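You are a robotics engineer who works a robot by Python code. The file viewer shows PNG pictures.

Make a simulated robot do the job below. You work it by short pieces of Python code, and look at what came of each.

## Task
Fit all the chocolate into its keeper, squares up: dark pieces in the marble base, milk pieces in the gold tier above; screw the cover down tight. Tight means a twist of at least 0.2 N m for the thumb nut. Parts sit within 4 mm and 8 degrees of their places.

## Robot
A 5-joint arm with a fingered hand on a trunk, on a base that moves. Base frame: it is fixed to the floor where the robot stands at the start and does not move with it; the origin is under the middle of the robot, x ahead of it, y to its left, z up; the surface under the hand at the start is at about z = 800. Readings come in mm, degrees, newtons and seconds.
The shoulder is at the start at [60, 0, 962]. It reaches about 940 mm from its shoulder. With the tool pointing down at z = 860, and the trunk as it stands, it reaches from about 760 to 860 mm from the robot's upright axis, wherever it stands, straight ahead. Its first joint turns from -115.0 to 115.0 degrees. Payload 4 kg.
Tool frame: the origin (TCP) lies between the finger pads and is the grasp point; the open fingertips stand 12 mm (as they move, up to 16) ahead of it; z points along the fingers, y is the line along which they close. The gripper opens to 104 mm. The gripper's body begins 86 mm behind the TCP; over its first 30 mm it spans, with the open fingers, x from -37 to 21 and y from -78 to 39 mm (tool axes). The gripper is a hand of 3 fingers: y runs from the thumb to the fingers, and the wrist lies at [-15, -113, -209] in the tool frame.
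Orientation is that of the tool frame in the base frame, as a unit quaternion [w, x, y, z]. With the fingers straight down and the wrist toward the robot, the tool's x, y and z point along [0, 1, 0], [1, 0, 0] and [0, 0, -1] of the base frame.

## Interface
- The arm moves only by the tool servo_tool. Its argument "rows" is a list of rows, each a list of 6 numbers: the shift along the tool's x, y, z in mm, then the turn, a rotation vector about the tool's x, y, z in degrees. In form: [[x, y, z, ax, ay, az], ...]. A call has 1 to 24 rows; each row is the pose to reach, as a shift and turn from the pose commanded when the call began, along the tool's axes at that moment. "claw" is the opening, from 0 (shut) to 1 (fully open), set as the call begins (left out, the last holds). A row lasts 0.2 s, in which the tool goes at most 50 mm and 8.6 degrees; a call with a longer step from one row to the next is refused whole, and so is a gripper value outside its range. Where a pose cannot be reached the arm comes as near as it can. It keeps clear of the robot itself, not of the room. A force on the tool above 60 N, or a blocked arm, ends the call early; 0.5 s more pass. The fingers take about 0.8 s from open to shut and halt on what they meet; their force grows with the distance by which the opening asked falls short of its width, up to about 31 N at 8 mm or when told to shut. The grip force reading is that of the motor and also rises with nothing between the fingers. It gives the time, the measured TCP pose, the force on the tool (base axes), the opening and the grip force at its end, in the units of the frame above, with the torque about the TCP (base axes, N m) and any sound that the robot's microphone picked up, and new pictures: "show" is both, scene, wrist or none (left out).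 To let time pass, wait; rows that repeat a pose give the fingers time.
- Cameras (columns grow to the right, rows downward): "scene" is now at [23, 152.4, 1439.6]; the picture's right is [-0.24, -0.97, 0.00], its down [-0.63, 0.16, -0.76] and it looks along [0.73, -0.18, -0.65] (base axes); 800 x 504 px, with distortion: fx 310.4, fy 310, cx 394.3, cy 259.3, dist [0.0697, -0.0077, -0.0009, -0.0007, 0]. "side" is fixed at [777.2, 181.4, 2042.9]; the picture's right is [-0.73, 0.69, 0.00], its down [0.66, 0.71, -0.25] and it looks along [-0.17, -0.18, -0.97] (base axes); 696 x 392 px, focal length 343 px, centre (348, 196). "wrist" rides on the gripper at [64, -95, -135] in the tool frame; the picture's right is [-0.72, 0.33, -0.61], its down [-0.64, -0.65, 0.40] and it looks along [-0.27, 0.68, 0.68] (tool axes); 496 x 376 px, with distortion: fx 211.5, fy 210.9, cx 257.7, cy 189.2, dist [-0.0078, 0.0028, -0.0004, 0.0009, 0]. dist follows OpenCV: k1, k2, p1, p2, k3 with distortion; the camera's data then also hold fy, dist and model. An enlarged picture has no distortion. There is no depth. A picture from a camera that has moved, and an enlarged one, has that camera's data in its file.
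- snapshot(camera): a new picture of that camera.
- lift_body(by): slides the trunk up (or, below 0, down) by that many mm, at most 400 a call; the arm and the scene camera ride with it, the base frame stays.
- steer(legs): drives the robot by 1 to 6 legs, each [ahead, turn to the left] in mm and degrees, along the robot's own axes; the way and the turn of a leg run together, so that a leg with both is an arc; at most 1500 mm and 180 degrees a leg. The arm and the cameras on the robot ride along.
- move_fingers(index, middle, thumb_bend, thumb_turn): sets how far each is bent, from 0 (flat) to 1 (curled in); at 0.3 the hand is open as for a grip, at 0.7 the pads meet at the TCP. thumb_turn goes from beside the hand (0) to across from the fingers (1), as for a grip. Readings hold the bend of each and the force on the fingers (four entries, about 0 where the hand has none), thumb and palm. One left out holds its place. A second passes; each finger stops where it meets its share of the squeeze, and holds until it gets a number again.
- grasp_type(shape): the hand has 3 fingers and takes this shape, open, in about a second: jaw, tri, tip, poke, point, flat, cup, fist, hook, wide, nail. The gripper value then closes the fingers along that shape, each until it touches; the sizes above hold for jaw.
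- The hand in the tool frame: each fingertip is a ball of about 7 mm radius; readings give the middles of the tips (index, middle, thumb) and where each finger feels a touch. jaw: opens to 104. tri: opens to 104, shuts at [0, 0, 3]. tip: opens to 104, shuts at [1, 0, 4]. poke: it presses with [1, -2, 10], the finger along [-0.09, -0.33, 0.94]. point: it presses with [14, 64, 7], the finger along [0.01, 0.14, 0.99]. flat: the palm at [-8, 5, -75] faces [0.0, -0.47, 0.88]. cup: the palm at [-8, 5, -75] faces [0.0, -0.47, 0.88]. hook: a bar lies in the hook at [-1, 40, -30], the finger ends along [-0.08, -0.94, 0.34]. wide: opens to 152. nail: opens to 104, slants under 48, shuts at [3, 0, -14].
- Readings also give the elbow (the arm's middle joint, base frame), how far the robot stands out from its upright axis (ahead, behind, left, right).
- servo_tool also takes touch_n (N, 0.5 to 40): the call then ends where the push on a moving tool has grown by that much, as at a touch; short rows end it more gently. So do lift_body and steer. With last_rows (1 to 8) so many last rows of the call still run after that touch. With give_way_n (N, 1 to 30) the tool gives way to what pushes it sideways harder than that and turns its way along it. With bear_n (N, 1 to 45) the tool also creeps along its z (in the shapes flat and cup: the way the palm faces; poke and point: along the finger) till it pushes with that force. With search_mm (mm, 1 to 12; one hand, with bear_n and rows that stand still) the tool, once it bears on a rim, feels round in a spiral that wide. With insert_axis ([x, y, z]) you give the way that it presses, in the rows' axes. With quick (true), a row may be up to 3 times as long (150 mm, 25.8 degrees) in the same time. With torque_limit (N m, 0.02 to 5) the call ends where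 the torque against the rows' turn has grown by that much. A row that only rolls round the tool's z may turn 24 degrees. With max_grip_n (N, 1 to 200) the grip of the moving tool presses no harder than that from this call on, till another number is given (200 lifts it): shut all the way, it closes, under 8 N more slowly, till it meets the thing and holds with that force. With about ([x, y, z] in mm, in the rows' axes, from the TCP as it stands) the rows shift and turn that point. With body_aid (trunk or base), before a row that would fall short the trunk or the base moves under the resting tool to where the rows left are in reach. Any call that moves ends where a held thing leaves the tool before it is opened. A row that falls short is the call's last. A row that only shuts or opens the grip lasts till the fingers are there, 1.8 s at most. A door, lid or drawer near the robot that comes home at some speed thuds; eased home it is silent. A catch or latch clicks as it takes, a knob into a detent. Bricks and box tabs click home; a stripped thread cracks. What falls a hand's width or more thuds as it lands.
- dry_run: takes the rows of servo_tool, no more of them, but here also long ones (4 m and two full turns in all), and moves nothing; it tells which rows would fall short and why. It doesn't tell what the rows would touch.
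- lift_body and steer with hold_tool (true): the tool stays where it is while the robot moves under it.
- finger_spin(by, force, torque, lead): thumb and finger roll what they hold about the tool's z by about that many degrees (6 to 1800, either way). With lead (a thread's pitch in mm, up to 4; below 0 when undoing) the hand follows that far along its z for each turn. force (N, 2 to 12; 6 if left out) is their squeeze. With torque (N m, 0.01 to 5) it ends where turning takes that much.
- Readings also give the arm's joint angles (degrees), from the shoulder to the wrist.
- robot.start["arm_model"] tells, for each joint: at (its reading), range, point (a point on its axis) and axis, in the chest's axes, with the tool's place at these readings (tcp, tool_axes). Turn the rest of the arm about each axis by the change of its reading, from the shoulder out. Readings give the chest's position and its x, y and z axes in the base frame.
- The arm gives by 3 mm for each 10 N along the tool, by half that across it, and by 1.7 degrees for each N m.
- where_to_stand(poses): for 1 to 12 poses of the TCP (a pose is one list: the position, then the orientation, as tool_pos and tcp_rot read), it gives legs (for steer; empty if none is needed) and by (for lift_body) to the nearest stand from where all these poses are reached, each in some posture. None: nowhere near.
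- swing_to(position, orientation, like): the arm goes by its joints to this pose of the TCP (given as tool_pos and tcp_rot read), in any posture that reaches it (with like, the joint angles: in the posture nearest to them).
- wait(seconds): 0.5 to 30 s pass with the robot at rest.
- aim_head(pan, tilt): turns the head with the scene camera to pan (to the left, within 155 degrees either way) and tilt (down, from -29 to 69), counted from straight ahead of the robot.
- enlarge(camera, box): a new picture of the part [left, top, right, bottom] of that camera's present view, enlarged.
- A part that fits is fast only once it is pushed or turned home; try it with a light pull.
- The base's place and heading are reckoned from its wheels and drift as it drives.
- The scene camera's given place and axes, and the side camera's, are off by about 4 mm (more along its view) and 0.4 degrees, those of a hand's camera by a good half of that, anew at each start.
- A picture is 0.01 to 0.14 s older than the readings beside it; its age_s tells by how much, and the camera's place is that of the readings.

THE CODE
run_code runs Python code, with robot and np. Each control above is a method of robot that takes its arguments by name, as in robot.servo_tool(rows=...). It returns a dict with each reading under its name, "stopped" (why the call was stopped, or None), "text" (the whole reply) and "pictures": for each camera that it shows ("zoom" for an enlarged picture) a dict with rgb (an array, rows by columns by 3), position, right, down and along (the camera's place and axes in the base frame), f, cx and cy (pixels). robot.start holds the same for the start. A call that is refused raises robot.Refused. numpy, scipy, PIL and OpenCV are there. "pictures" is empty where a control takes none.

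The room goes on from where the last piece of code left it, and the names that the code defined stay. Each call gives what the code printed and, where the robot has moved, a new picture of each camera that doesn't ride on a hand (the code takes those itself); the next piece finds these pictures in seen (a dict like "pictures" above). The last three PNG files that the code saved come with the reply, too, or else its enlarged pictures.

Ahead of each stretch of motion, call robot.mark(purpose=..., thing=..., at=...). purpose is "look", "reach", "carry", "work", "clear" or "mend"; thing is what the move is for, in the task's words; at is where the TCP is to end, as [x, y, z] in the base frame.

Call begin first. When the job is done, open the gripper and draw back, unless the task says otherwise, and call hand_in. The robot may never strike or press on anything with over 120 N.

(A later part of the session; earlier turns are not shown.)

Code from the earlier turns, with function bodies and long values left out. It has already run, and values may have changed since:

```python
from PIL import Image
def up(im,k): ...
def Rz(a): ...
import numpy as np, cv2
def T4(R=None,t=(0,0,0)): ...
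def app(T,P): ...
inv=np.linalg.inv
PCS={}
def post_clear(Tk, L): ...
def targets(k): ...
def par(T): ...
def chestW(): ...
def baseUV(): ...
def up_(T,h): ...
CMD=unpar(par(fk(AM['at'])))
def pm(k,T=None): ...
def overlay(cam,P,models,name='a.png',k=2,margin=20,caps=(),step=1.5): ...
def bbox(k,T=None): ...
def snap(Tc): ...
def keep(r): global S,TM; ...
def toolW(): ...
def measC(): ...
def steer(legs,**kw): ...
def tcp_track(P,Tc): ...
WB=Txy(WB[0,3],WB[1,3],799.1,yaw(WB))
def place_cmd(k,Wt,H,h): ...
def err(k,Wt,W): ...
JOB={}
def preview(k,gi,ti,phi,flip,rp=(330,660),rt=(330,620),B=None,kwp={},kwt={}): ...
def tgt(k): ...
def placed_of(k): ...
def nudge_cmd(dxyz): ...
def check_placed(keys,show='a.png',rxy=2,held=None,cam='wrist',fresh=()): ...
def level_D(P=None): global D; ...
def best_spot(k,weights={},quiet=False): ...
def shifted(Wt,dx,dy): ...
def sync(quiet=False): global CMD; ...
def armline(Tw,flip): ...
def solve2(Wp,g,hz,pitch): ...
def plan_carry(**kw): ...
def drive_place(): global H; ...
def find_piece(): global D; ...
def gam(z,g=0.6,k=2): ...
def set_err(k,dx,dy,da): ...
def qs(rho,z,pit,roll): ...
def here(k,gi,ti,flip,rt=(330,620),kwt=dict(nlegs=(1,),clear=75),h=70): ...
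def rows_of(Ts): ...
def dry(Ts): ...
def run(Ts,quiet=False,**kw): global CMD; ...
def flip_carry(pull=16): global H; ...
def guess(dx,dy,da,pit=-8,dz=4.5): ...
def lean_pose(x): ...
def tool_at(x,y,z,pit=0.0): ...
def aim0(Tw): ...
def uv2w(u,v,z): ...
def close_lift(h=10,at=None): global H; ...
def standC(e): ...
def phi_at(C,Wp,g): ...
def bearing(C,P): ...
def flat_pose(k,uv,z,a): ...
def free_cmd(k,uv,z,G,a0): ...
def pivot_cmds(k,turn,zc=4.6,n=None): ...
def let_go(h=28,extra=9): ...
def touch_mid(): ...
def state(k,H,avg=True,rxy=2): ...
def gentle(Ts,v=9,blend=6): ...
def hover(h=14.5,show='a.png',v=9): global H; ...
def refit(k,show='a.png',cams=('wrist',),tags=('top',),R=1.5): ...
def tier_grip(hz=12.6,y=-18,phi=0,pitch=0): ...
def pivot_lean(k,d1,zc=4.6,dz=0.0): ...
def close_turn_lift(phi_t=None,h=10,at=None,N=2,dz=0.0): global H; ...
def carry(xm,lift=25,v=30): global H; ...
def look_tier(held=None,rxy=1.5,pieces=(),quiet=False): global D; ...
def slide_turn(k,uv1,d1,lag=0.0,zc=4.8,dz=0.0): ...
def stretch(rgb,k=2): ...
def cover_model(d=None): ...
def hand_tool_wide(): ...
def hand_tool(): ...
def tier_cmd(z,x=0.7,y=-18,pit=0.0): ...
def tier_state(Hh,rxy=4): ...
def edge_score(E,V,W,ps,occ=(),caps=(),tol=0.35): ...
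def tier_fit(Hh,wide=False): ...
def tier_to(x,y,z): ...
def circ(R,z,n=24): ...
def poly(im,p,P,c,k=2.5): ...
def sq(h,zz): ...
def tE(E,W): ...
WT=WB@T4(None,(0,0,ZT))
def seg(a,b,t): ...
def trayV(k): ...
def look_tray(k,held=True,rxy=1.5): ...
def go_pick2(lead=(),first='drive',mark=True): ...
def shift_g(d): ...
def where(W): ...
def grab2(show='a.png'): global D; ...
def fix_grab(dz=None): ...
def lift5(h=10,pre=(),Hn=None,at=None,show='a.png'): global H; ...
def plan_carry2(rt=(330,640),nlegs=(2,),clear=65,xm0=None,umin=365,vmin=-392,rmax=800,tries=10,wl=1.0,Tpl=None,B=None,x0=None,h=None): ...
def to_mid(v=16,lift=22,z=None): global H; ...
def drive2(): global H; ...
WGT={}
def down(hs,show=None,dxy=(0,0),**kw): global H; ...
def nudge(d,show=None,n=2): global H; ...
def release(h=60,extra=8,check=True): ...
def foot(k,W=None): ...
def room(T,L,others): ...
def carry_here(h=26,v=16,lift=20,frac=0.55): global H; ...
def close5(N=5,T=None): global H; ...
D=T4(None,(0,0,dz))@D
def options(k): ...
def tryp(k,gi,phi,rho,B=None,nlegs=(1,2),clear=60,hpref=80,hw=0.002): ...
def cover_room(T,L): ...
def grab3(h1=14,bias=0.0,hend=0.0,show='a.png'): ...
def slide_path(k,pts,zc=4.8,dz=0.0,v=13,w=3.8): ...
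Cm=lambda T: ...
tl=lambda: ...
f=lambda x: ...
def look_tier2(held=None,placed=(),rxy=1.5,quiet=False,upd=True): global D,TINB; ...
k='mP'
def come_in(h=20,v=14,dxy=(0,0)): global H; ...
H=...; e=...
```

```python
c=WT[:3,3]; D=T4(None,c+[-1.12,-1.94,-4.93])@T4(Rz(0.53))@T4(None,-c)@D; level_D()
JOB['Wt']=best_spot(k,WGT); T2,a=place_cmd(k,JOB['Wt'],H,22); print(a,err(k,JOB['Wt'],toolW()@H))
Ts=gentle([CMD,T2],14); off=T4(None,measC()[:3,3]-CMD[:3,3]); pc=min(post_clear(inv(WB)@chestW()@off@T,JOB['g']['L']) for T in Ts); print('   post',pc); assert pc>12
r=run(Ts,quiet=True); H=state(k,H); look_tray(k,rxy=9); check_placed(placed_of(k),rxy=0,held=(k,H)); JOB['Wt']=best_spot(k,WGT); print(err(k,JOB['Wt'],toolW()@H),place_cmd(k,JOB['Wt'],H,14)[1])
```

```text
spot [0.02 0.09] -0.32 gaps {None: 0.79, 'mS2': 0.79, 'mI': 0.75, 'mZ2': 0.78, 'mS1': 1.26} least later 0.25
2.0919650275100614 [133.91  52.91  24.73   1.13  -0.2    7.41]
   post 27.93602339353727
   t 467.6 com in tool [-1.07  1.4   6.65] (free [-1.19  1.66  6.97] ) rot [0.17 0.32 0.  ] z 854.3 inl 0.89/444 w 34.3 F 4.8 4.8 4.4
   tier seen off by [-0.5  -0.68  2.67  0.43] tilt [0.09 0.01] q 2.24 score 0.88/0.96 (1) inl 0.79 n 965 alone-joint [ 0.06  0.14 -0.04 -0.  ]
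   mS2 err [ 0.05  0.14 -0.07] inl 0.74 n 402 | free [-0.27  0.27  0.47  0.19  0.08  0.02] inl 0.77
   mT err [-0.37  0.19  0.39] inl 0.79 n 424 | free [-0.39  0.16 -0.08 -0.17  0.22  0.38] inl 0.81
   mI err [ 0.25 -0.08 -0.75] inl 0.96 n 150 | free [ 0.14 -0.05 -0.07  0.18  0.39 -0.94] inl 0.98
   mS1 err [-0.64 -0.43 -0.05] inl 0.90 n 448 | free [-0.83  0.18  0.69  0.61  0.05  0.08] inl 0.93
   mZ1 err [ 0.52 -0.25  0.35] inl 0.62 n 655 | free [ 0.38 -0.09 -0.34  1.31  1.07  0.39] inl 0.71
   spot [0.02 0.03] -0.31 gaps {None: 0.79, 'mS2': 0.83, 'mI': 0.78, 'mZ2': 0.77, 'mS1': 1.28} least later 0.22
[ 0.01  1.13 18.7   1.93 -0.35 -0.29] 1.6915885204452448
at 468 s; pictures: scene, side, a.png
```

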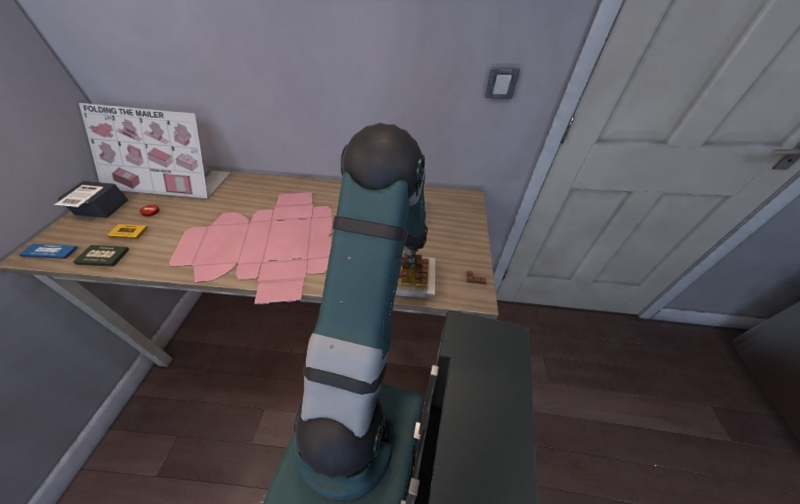

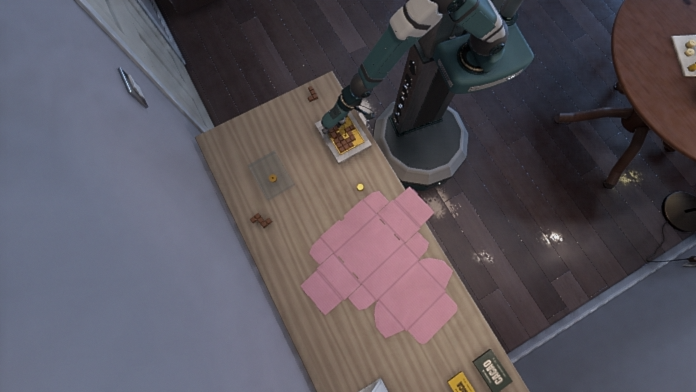

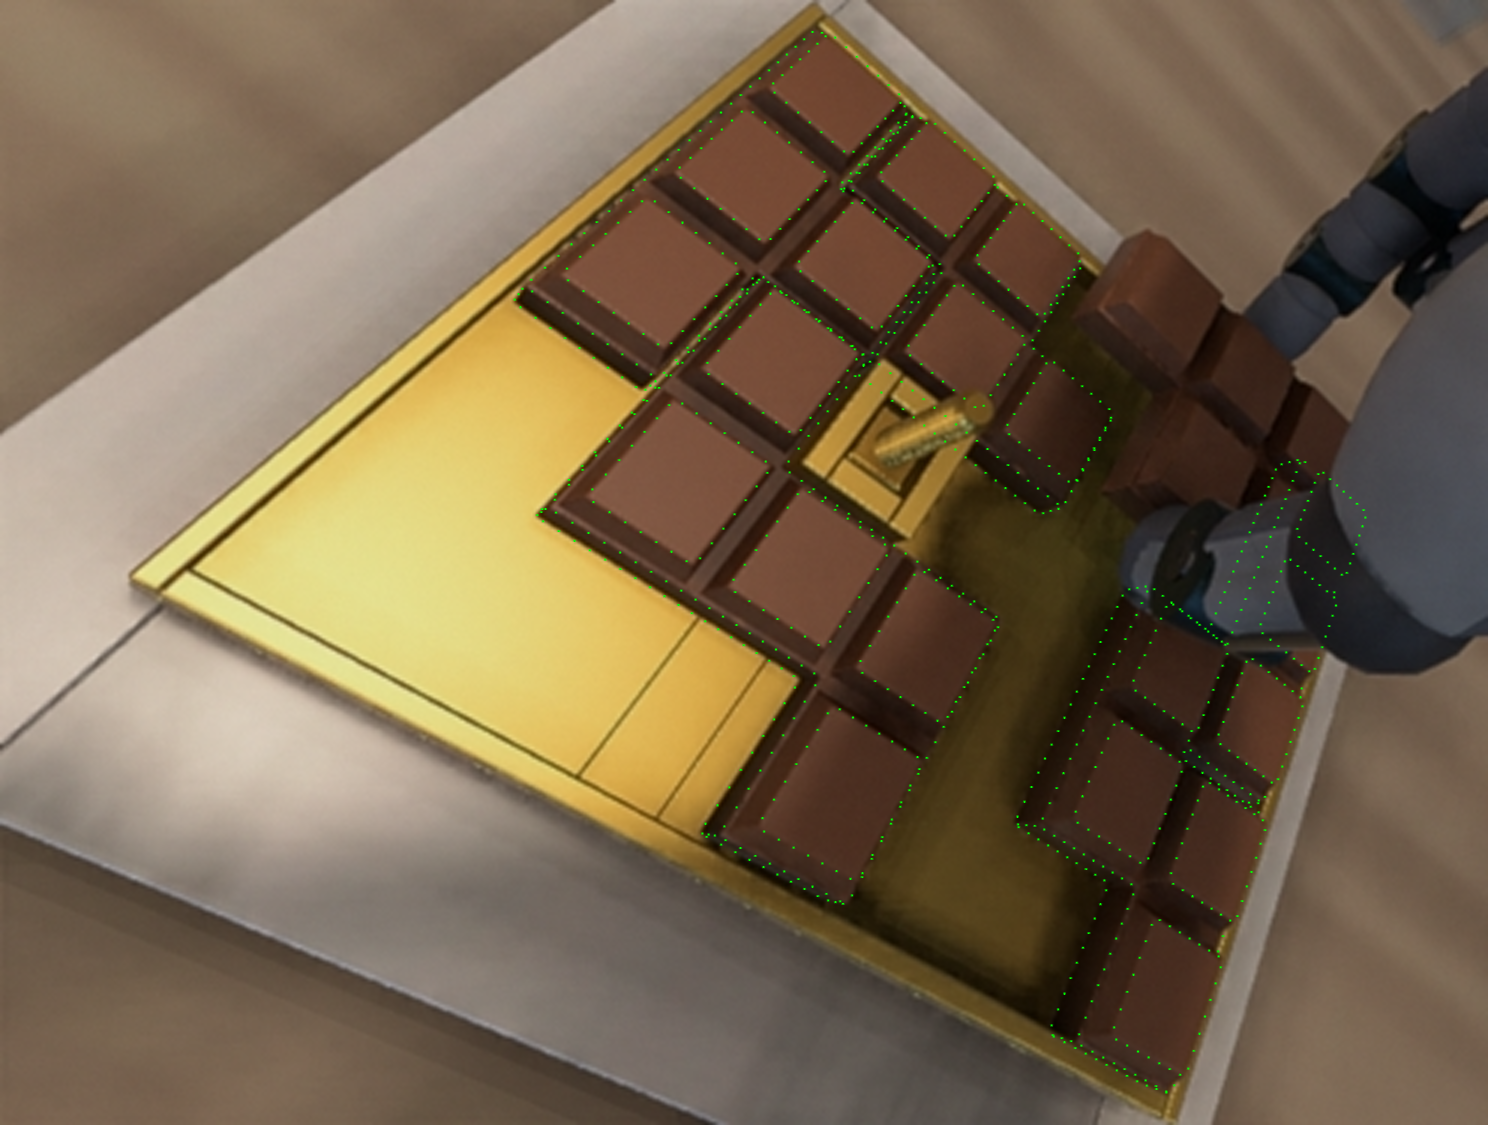

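```python
e=down([18,16,13.5,11.2,9.6,9.2],'a.png')
```

```text
t 468.9 stop None F [-0.5, -0.9, -1.2] w 34.3 grip 5.3 ff [4.8, 0.1, 0.0, 0.0, 4.4, 0.0] q [89.7, 36.9, 0.0, 114.8, 0.0, -8.3, -10.1] touch [[0.9, 19.2, 4.8], None, [0.8, -20.4, 4.6]]
   track err (world) [ 2.08 -3.08 -1.26] [-0.05 -0.02  0.04]
   t 468.9 com in tool [-1.12  1.48  6.77] (free [-1.21  1.67  7.01] ) rot [ 0.05 -0.11 -0.14] z 841.7 inl 0.95/442 w 34.3 F 5.3 4.8 4.4
   tier seen off by [ 0.95 -1.16 -0.04  0.08] tilt [0.15 0.11] q 1.66 score 0.95/0.95 (1) inl 0.80 n 908 alone-joint [ 0.07  0.05 -0.12 -0.01]
   err [-0.22  0.3   8.8   1.83 -0.36 -0.37] tcp over bottom 13.5
at 469 s; pictures: scene, side, a.png
```

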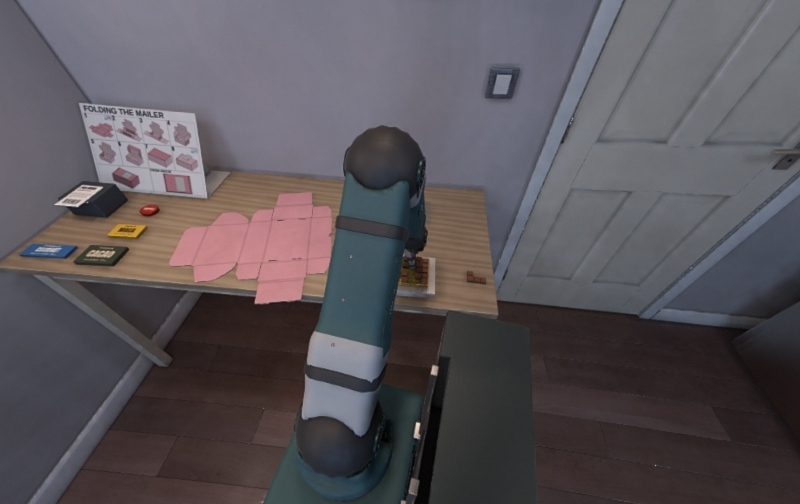

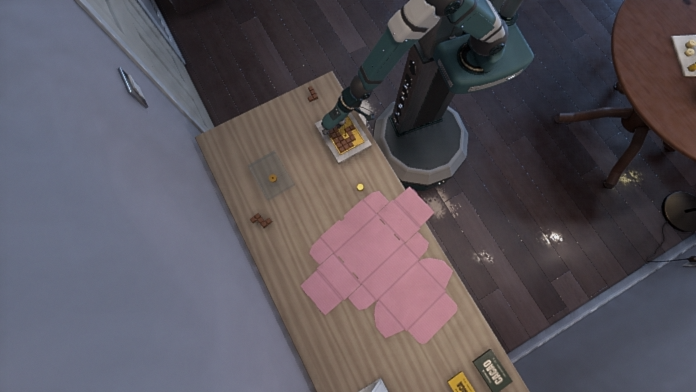

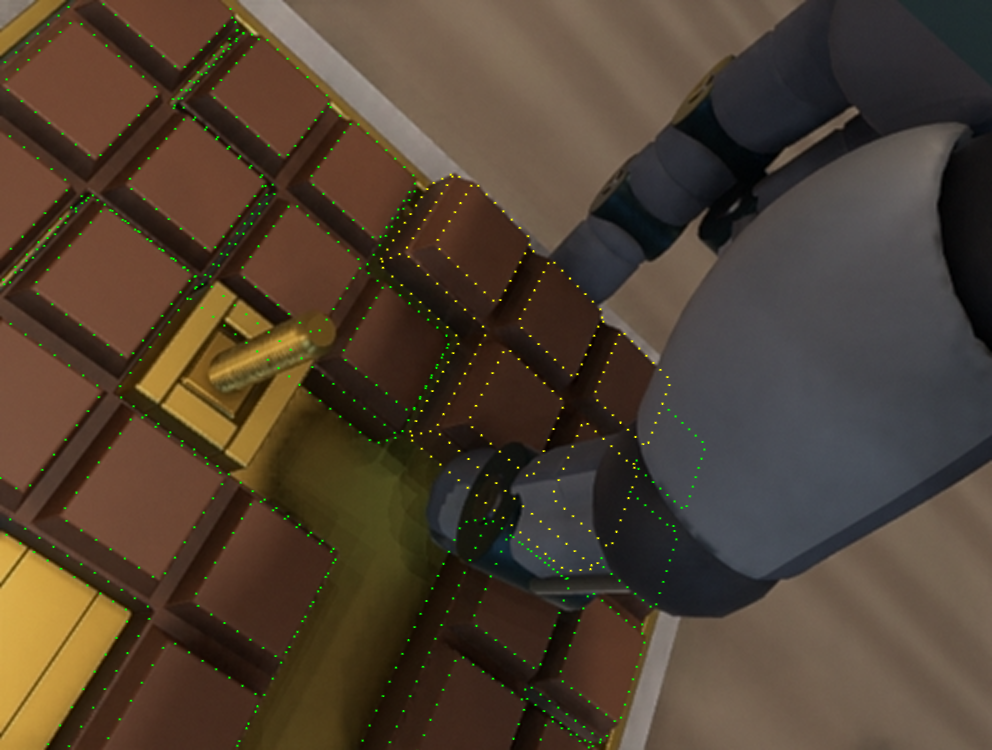

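```python
T0=CMD; r=run([nudge_cmd([0.15*s,-0.2*s,-4.3*s]) for s in (0.15,0.45,0.78,0.97,1)],touch_n=2.5)
if r['stopped']: sync(True)
H=state(k,H); look_tray(k); print(err(k,JOB['Wt'],toolW()@H))
overlay('wrist',bbox(k,JOB['Wt']),[(*pm(kk,PCS[kk]['T']),(0,255,0)) for kk in placed_of(k)]+[(*pm(k,toolW()@H),(255,255,0))],'a.png',k=2,margin=35,step=2);
```

```text
t 470.2 stop None F [0.5, 0.1, 0.4] w 34.3 grip 4.8 ff [5.2, 0.0, 0.1, 0.1, 4.6, 0.0] q [89.6, 37.4, 0.0, 114.7, 0.0, -8.8, -10.1] touch [[0.5, 19.6, 4.6], None, [0.3, -19.2, 5.5]]
   track err (world) [ 2.1  -2.48 -0.66] [-0.05  0.01  0.09]
   t 470.2 com in tool [-1.11  1.45  6.75] (free [-1.17  1.57  6.91] ) rot [-0.06  0.43  0.31] z 838.2 inl 0.82/444 w 34.3 F 4.8 5.2 4.6
   tier seen off by [-0.04  0.29  0.24 -0.06] tilt [0.14 0.11] q 1.73 score 0.96/0.96 (1) inl 0.81 n 891 alone-joint [ 0.08  0.05 -0.13 -0.01]
[-0.1   0.42  4.87  2.1  -0.37 -0.22]
at 470 s; pictures: scene, side, a.png
```

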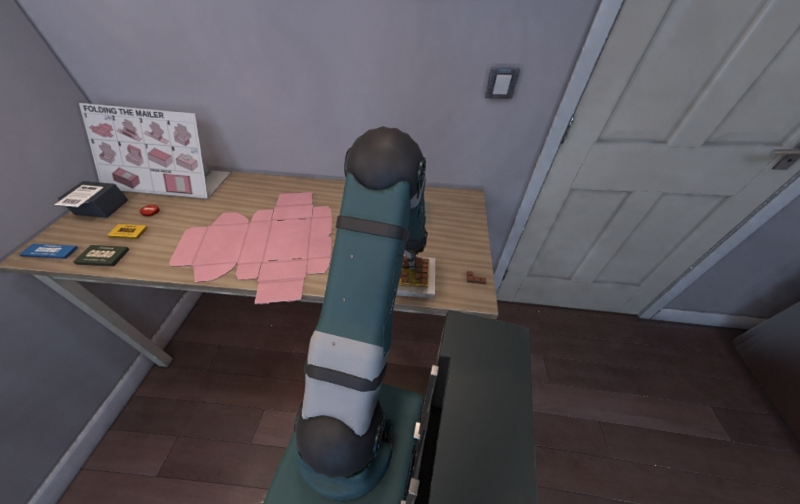

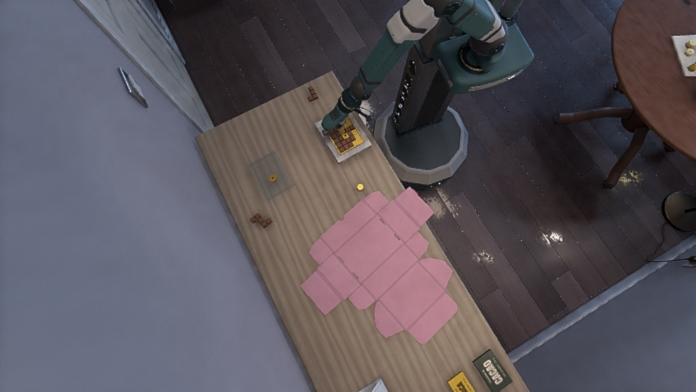

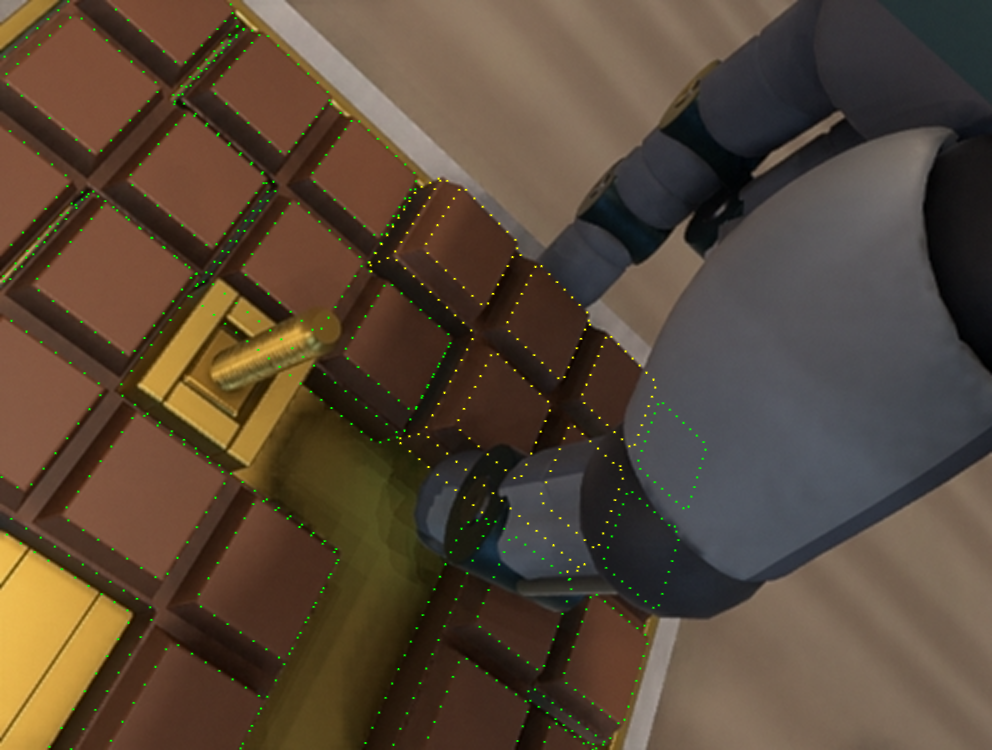

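```python
release(h=55,extra=8); print(baseUV())
HZ=12.7
for gi,phi in ((2,-6),(2,-10),(0,-6)):
    print(gi,phi); preview('mL',gi,0,phi,False,rp=(335,620),rt=(335,620),kwp=dict(nlegs=(1,),clear=70,hpref=82),kwt=dict(nlegs=(1,),clear=70,hpref=78))
```

```text
t 472.6 stop None F [-0.1, 0.9, 0.7] w 44.3 grip 0.1 ff [0.1, 0.1, 0.1, 0.1, 0.1, 0.0] q [89.6, 29.9, 0.0, 115.3, 0.0, -1.8, -10.1] touch None
   track err (world) [ 1.71 -2.4   0.12] [-0.02 -0.    0.07]
   tier seen off by [-0.43 -0.25  0.4   0.03] tilt [0.32 0.05] q 1.83 score 0.90/0.87 (1) inl 0.70 n 1258 alone-joint [ 0.03 -0.05  0.11  0.02]
   mS2 err [ 0.07  0.43 -0.05] inl 0.84 n 437 | free [-0.23  0.59  0.6   0.25  0.02  0.09] inl 0.88
   mT err [-0.37  0.45  0.37] inl 0.76 n 453 | free [-0.27  0.41 -0.3  -0.29  0.07  0.35] inl 0.78
   mI err [ 0.32  0.07 -0.69] inl 0.88 n 214 | free [ 0.27  0.22  0.08  0.4   0.08 -0.69] inl 0.89
   mS1 err [-0.59 -0.29  0.02] inl 0.84 n 553 | free [-0.82  0.28  0.91  0.34  0.06  0.13] inl 0.91
   mZ1 err [ 0.51 -0.    0.4 ] inl 0.69 n 690 | free [0.19 0.56 1.39 0.91 0.38 0.54] inl 0.60
   mP err [ 0.43  0.3  -0.92] inl 0.90 n 416 | free [ 0.37  0.37  0.23 -0.13 -0.19 -0.92] inl 0.90
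[ -73.26 -141.68   81.82]
2 -6
mL flat L 34 post clear 5
legs [[-180.9, 0.08]] end [ -99. -321.   82.] rho 444 q1 92 az -10.1 clear 179 cost 1.9
legs [[222.4, -2.38]] end [ -63. -101.   80.] rho 344 q1 86 az -6.7 clear 179 cost 2.1
   hand u max 561 v max -75
2 -10
mL flat L 34 post clear 6
legs [[-127.0, 0.09]] end [ -91. -267.   82.] rho 446 q1 97 az -15.1 clear 179 cost 1.7
legs [[213.3, -2.62]] end [-56. -57.  79.] rho 342 q1 91 az -11.8 clear 179 cost 2.1
   hand u max 553 v max -120
0 -6
mL flat L 54 post clear 13
legs [[-165.7, 0.1]] end [ -97. -306.   82.] rho 453 q1 92 az -10.1 clear 179 cost 1.9
legs [[222.4, -2.39]] end [-61. -86.  80.] rho 352 q1 86 az -6.7 clear 179 cost 2.1
   hand u max 569 v max -77
at 473 s; pictures: scene, side, a.png
```

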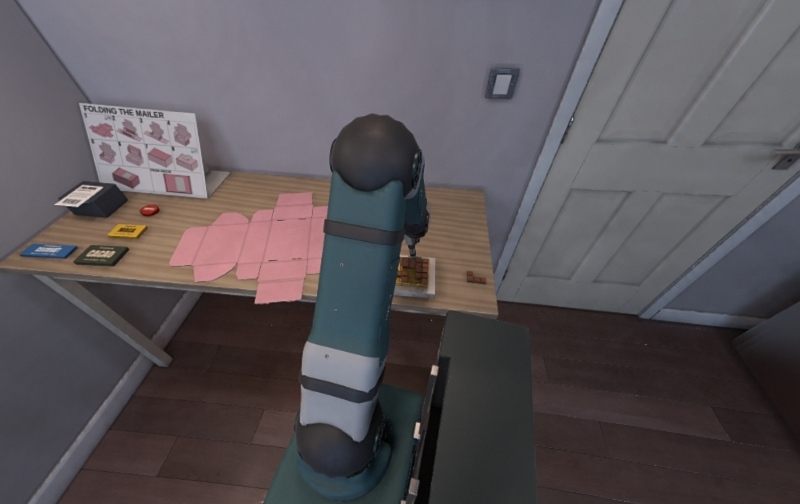

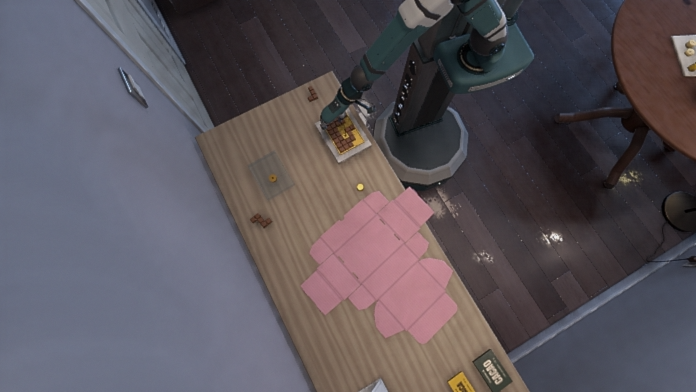

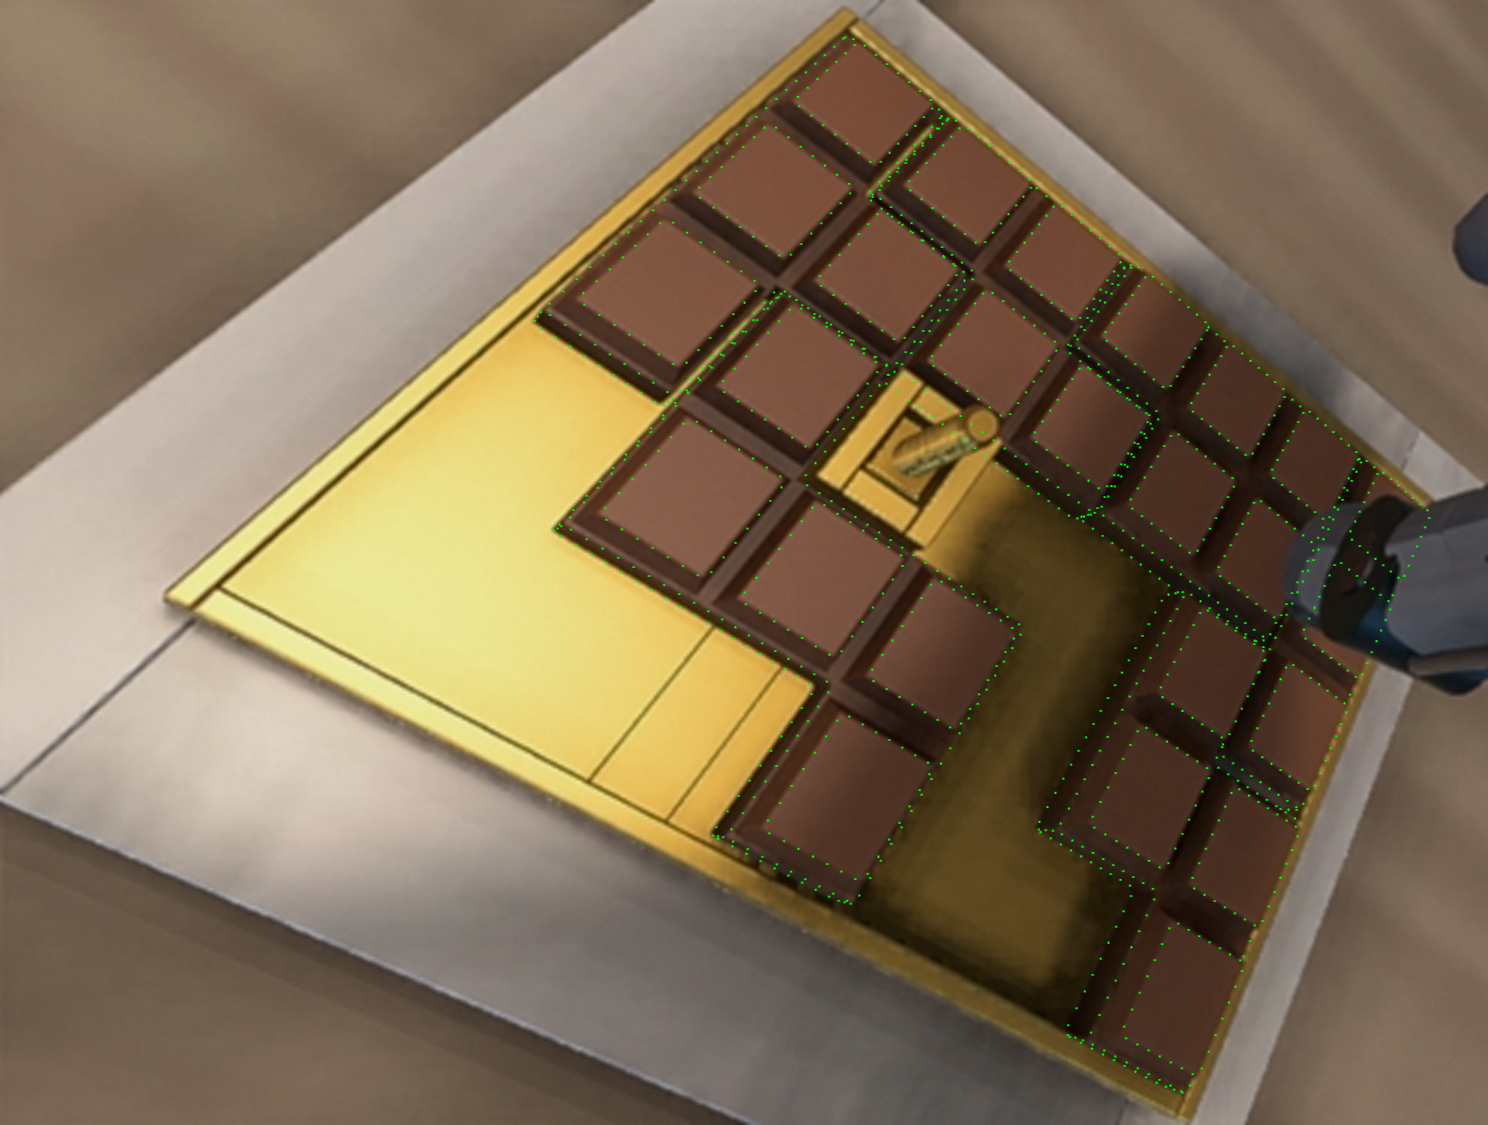

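```python
k='mL'; a,b=preview('mL',0,0,-5,False,rp=(335,620),rt=(335,620),kwp=dict(nlegs=(1,),clear=70,hpref=82),kwt=dict(nlegs=(1,),clear=70,hpref=78))
JOB['Tpre']=snap(up_(JOB['Tpre'],-22)); print(JOB['g'])
go_pick2(); shift_g(np.array([0,-1.4])); print(app(targets(k)[0],np.r_[JOB['g']['a'],0])); e=grab2('b.png'); print(S.get('touch'),S['finger forces'])
```

```text
mL flat L 54 post clear 12
legs [[-179.6, 0.11]] end [ -99. -319.   82.] rho 453 q1 91 az -8.8 clear 179 cost 1.9
legs [[224.6, -2.33]] end [-63. -98.  80.] rho 353 q1 85 az -5.4 clear 179 cost 2.1
   hand u max 571 v max -65
{'a': array([-37.72,  -4.  ]), 'b': array([16.42, -4.  ]), 'kind': 'flat', 'L': np.float64(54.14), 'off': np.float64(11.0)}
  t 474.4 stop None F [0.1, -0.6, 0.0] w 44.3 grip 0.1 ff [0.0, 0.0, 0.0, 0.1, 0.0, 0.1] q [89.6, 29.9, 0.0, 115.3, 0.0, -1.8, -10.1] touch None
   base [ -97.19 -319.82   81.88] track [-0.46 -0.93 -1.64]
  t 475.4 stop None F [-0.1, -0.7, 0.1] w 49.3 grip 0.1 ff [0.0, 0.0, 0.0, 0.0, 0.1, 0.1] q [90.9, 37.2, 0.0, 110.7, 0.0, -5.4, -8.4] touch None
   track err (world) [ 1.18 -3.02 -1.02] [ 0.   -0.06  0.06]
   mL moved [ 1.18  0.43 -1.92] rot [ 0.    0.   -0.07] q 1.81 inl 0.87 n 359
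   mL moved [-0.1   0.11  0.34] rot [0.   0.   0.02] q 0.00 inl 0.95 n 362
   phi -4.8 [ 90.31  44.98   0.   109.2    0.   -11.63  -7.79]
[-57.72  34.6   34.04]
   mL moved [-0.63  0.76 -0.85] rot [ 0.    0.   -0.01] q 2.07 inl 0.90 n 229
   tcp off (along, across, up) [ 0.16 -0.32  3.62] rot [-0.08 -0.15  0.01] F [1.1, 0.7, -0.7]
   mL moved [ 0.15 -1.59  0.93] rot [0.  0.  0.1] q 1.67 inl 0.92 n 226
   tcp off (along, across, up) [0.17 0.62 0.24] rot [-0.11  0.11 -0.09] F [-0.5, -0.2, 0.7]
[None, None, [4.1, -37.2, 11.3]] [0.0, 0.1, 0.0, 0.0, 0.4, 0.0]
at 478 s; pictures: scene, side, a.png, b.png
```

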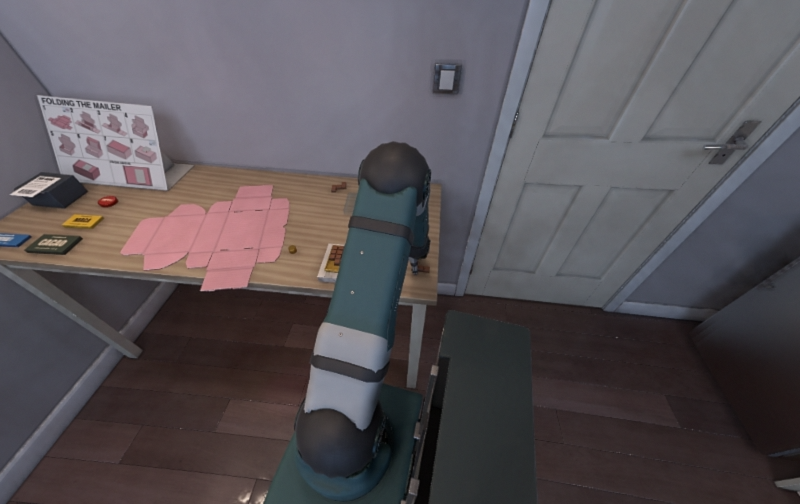

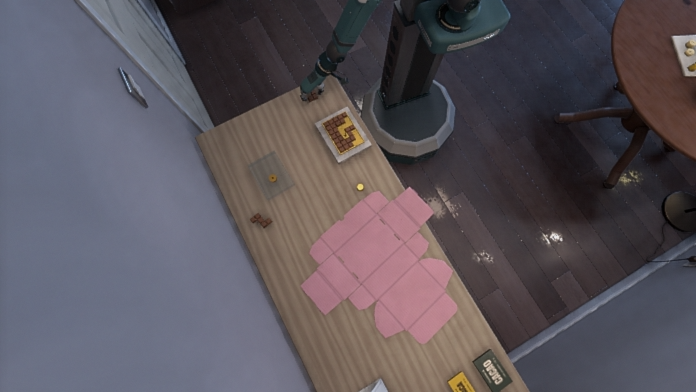

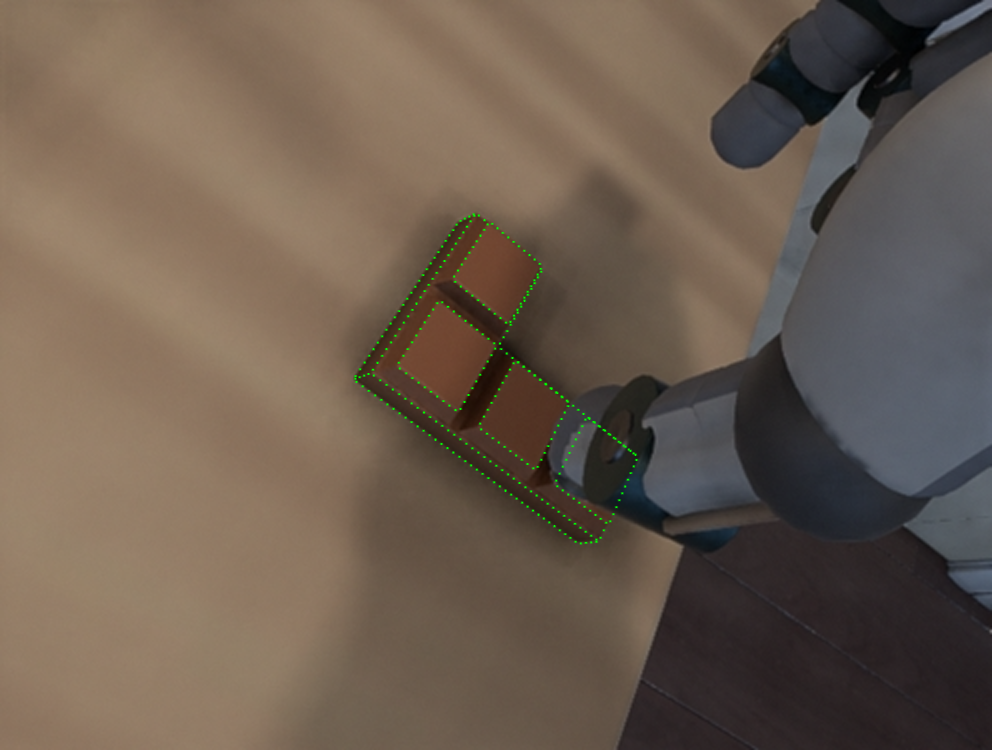

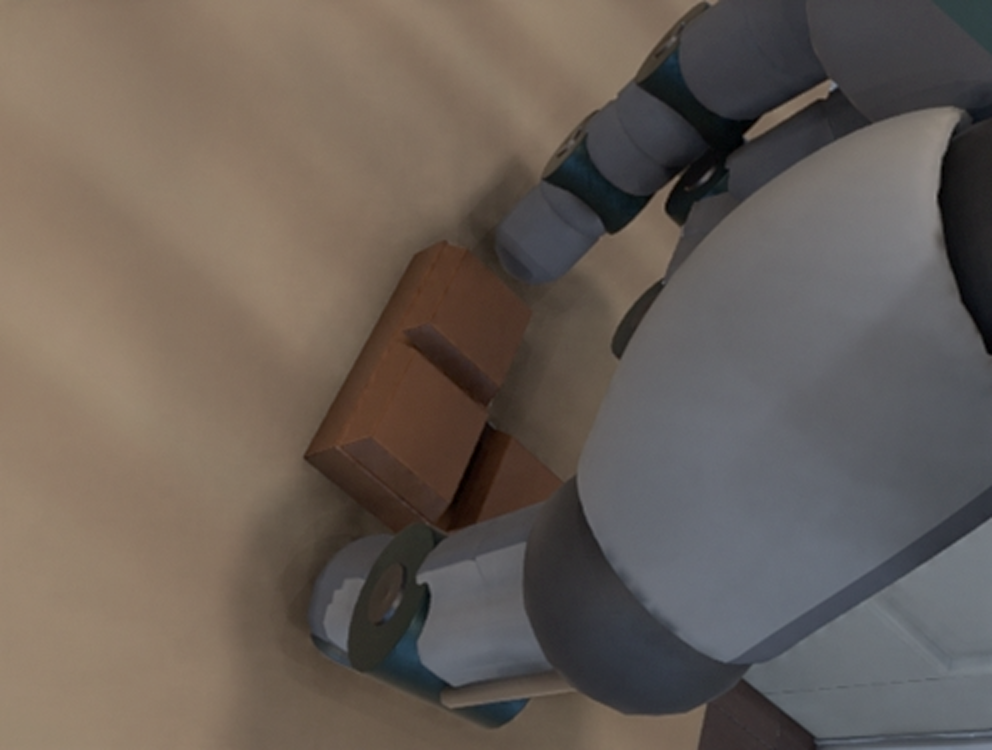

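```python
if close5(T=snap(up_(CMD,-0.4))):
    lift5(10); bL=plan_carry2(rt=(335,420),nlegs=(1,),clear=62,vmin=-380,umin=380)
```

```text
t 479.5 stop None F [0.01, -0.4, 2.73] w 33.4 grip 5.0 ff [6.2, 0.0, 0.1, 0.0, 5.6, 0.0] q [90.6, 45.0, 0.0, 109.6, 0.0, -12.3, -8.1] touch [[0.8, 20.3, 6.7], None, [1.2, -21.6, 5.2]]
   track err (world) [ 2.18 -2.46 -0.01] [-0.24 -0.15 -0.1 ]
   t 479.5 com in tool [-9.95 -4.69  7.34] (free [-9.95 -4.69  7.34] ) rot [0.48 0.03 0.46] z 800.6 inl 0.89/317 w 33.4 F 5.0 6.2 5.6
   tcp over piece bottom 13.4
   t 480.4 com in tool [-9.93 -4.44  8.16] (free [-9.74 -4.77  7.64] ) rot [0.93 0.89 0.02] z 807.8 inl 0.78/325 w 33.5 F 5.2 4.7 4.7
   tcp over piece bottom 14.1 [[1.9, 19.6, 5.1], None, [-0.2, -19.2, 3.5]] tilt [1.54 1.01]
legs [[242.8, 3.61]] end [-71. -80.  86.] rho 366 q1 93 az -7.3 clear 178 cost 2.5 xm [528. -91.] from [ 568.  -89. -289.  143.   -8.] to [ 484.  -92. -216.  141.  -10.]
   track [ 474. -336.] [[433.0, -341.0], [440.0, -282.0], [446.0, -223.0], [452.0, -164.0], [457.0, -105.0]] [419. -73.]
at 480 s; pictures: scene, side, a.png
```

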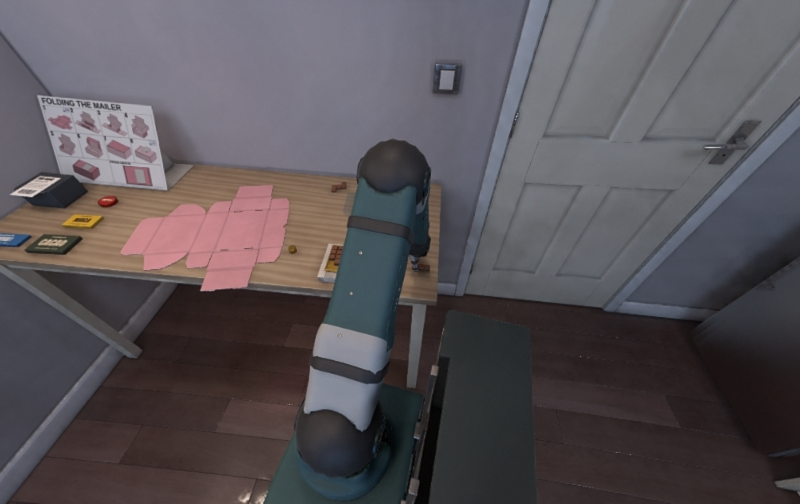

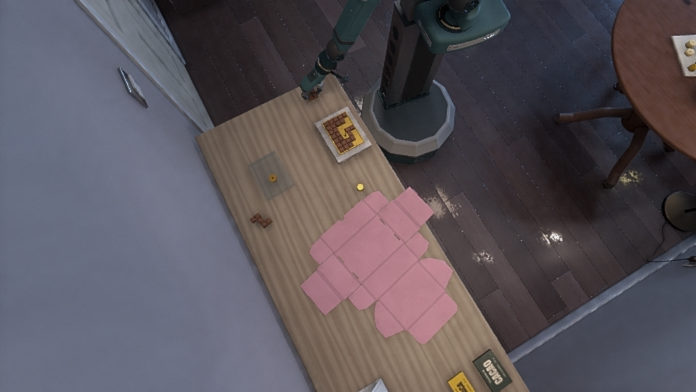

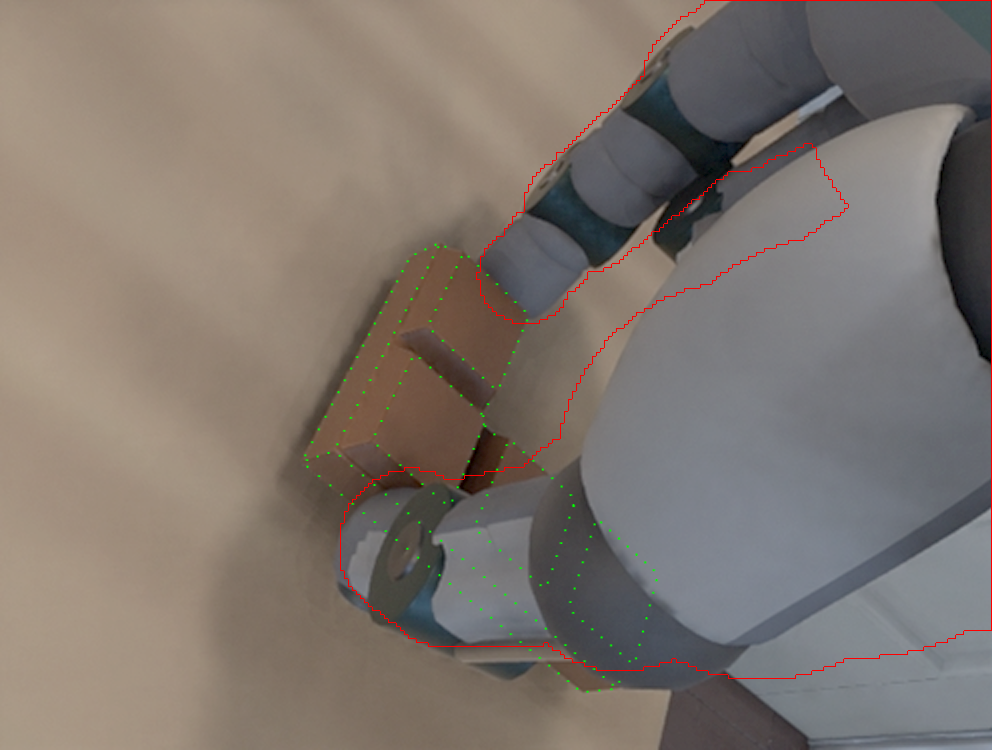

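```python
JOB['xm']=par(JOB['Tpre2'])[:2]; JOB['Tpre2']=snap(up_(JOB['Tpre2'],-4)); print(tcp_track(bL['P'],JOB['Tpre2'])[::4].round(0).tolist())
to_mid(v=12,lift=22)
if inv(H)[2,3]<15 and S['finger_force']>3: drive2()
```

```text
[[387.0, -345.0, 892.0], [396.0, -267.0, 892.0], [405.0, -190.0, 892.0], [411.0, -112.0, 892.0]]
   t 483.2 com in tool [-9.88 -4.6   8.07] (free [-9.81 -4.74  7.86] ) rot [ 0.13  0.09 -0.  ] z 877.7 inl 0.86/319 w 33.5 F 5.5 4.6 4.6
   tcp over bottom 14.0 [[0.8, 18.5, 4.8], None, [-0.5, -19.3, 4.8]]
  t 485.3 stop None F [-0.1, -0.3, -0.6] w 33.5 grip 5.3 ff [4.6, 0.1, 0.0, 0.0, 4.7, 0.1] q [93.1, 25.4, 0.0, 129.5, 0.0, -13.7, -10.4] touch [[1.3, 19.6, 5.7], None, [-0.5, -20.3, 5.0]]
   base [-69.9  -76.7   85.61] track [-3.41  0.5  -0.93]
   t 485.3 com in tool [-9.77 -4.72  7.87] (free [-9.67 -4.9   7.58] ) rot [0.15 0.08 0.04] z 878.1 inl 0.78/324 w 33.5 F 5.3 4.6 4.7
   tcp over bottom 13.9
   tier seen off by [-1.81  0.93  1.62 -0.01] tilt [0.52 0.51] q 1.87 score 0.91/0.78 (1) inl 0.70 n 797 alone-joint [-1.32  0.38  2.16 -0.34]
   mS2 err [ 0.06 -0.27  0.12] inl 0.74 n 121 | free [ 0.02  0.1   0.4   0.67 -0.94  1.03] inl 0.78
   mT err [-0.52 -0.02  0.16] inl 0.82 n 275 | free [ 0.1  -0.36 -0.5  -0.61 -0.56  0.36] inl 0.84
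   mI err [ 0.2  -2.1  -4.97] inl 0.44 n 32 | free [ -8.37 -42.35 -47.06  -4.14  75.82  15.68] inl 0.23
   mS1 err [-0.55 -0.41 -0.08] inl 0.91 n 253 | free [ 0.03 -1.33 -0.77  0.06 -0.51  0.17] inl 0.93
   mZ1 err [0.35 0.15 0.78] inl 0.84 n 79 | free [ 1.91 -2.   -2.13 -0.31 -1.15  0.45] inl 0.88
   mP err [ 0.36 -0.04 -1.24] inl 1.00 n 30 | free [ 5.75 -3.66 -4.61 -0.16 -1.59 -0.07] inl 1.00
   spot [-0.17 -0.01] 0.46 gaps {'mZ1': 0.9, None: 0.62, 'mT': 0.57} least later 0.24
   lean needed -0.59 err [-2.17  0.8  42.62 -0.34 -0.3  -0.37]
at 485 s; pictures: scene, side, a.png
```

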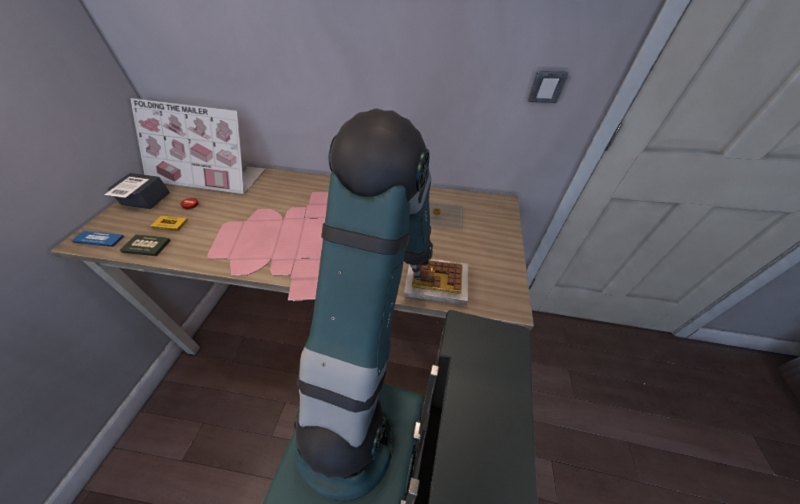

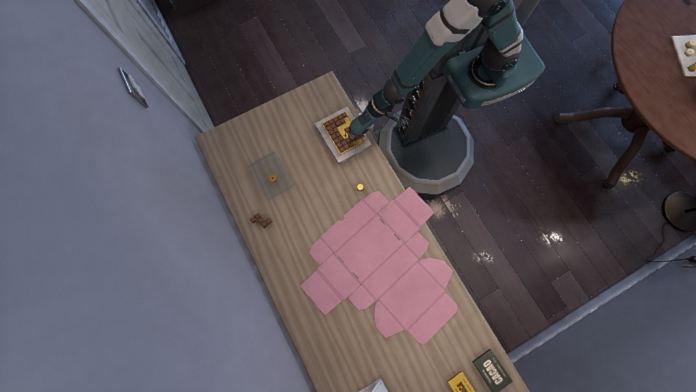

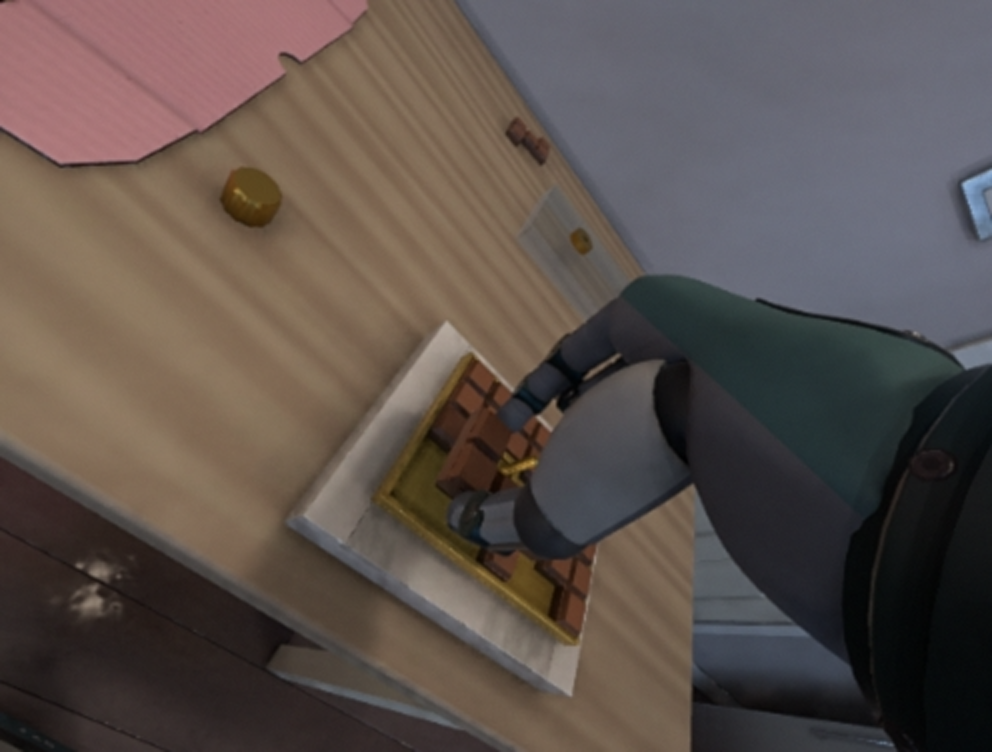

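```python
GOOD=dict(mS2=(0.06,0.18,-0.05),mT=(-0.37,0.2,0.39),mI=(0.3,-0.03,-0.7),mS1=(-0.6,-0.35,0),mZ1=(0.5,-0.08,0.37),mP=(0.42,0.12,-0.92))
for kk,v in GOOD.items(): set_err(kk,*v)
JOB['Wt']=best_spot(k,WGT); hover(15.5,v=8)
```

```text
spot [-0.14 -0.02] 0.46 gaps {'mZ1': 0.91, None: 0.65, 'mT': 0.62} least later 0.22
  t 486.8 stop None F [-0.9, -0.4, 0.2] w 33.5 grip 5.0 ff [4.5, 0.0, 0.1, 0.1, 4.6, 0.1] q [93.1, 30.0, 0.0, 128.5, 0.0, -16.8, -10.9] touch [[1.0, 18.6, 5.1], None, [-0.3, -20.0, 5.2]]
   track err (world) [-1.03 -3.05 -1.43] [ 0.24 -0.03 -0.01]
   t 486.8 com in tool [-9.76 -4.69  8.02] (free [-9.76 -4.7   8.02] ) rot [ 0.45 -0.05  0.04] z 848.1 inl 0.81/324 w 33.5 F 5.0 4.5 4.6
   tier seen off by [ 1.34 -0.8  -0.64 -0.03] tilt [0.3  0.38] q 1.71 score 0.93/0.73 (1) inl 0.72 n 728 alone-joint [-1.84  0.66  2.62 -0.38]
   err [-0.77 -0.21 15.83 -0.18  0.23  0.02] tcp over bottom 13.9
at 487 s; pictures: scene, side, a.png
```

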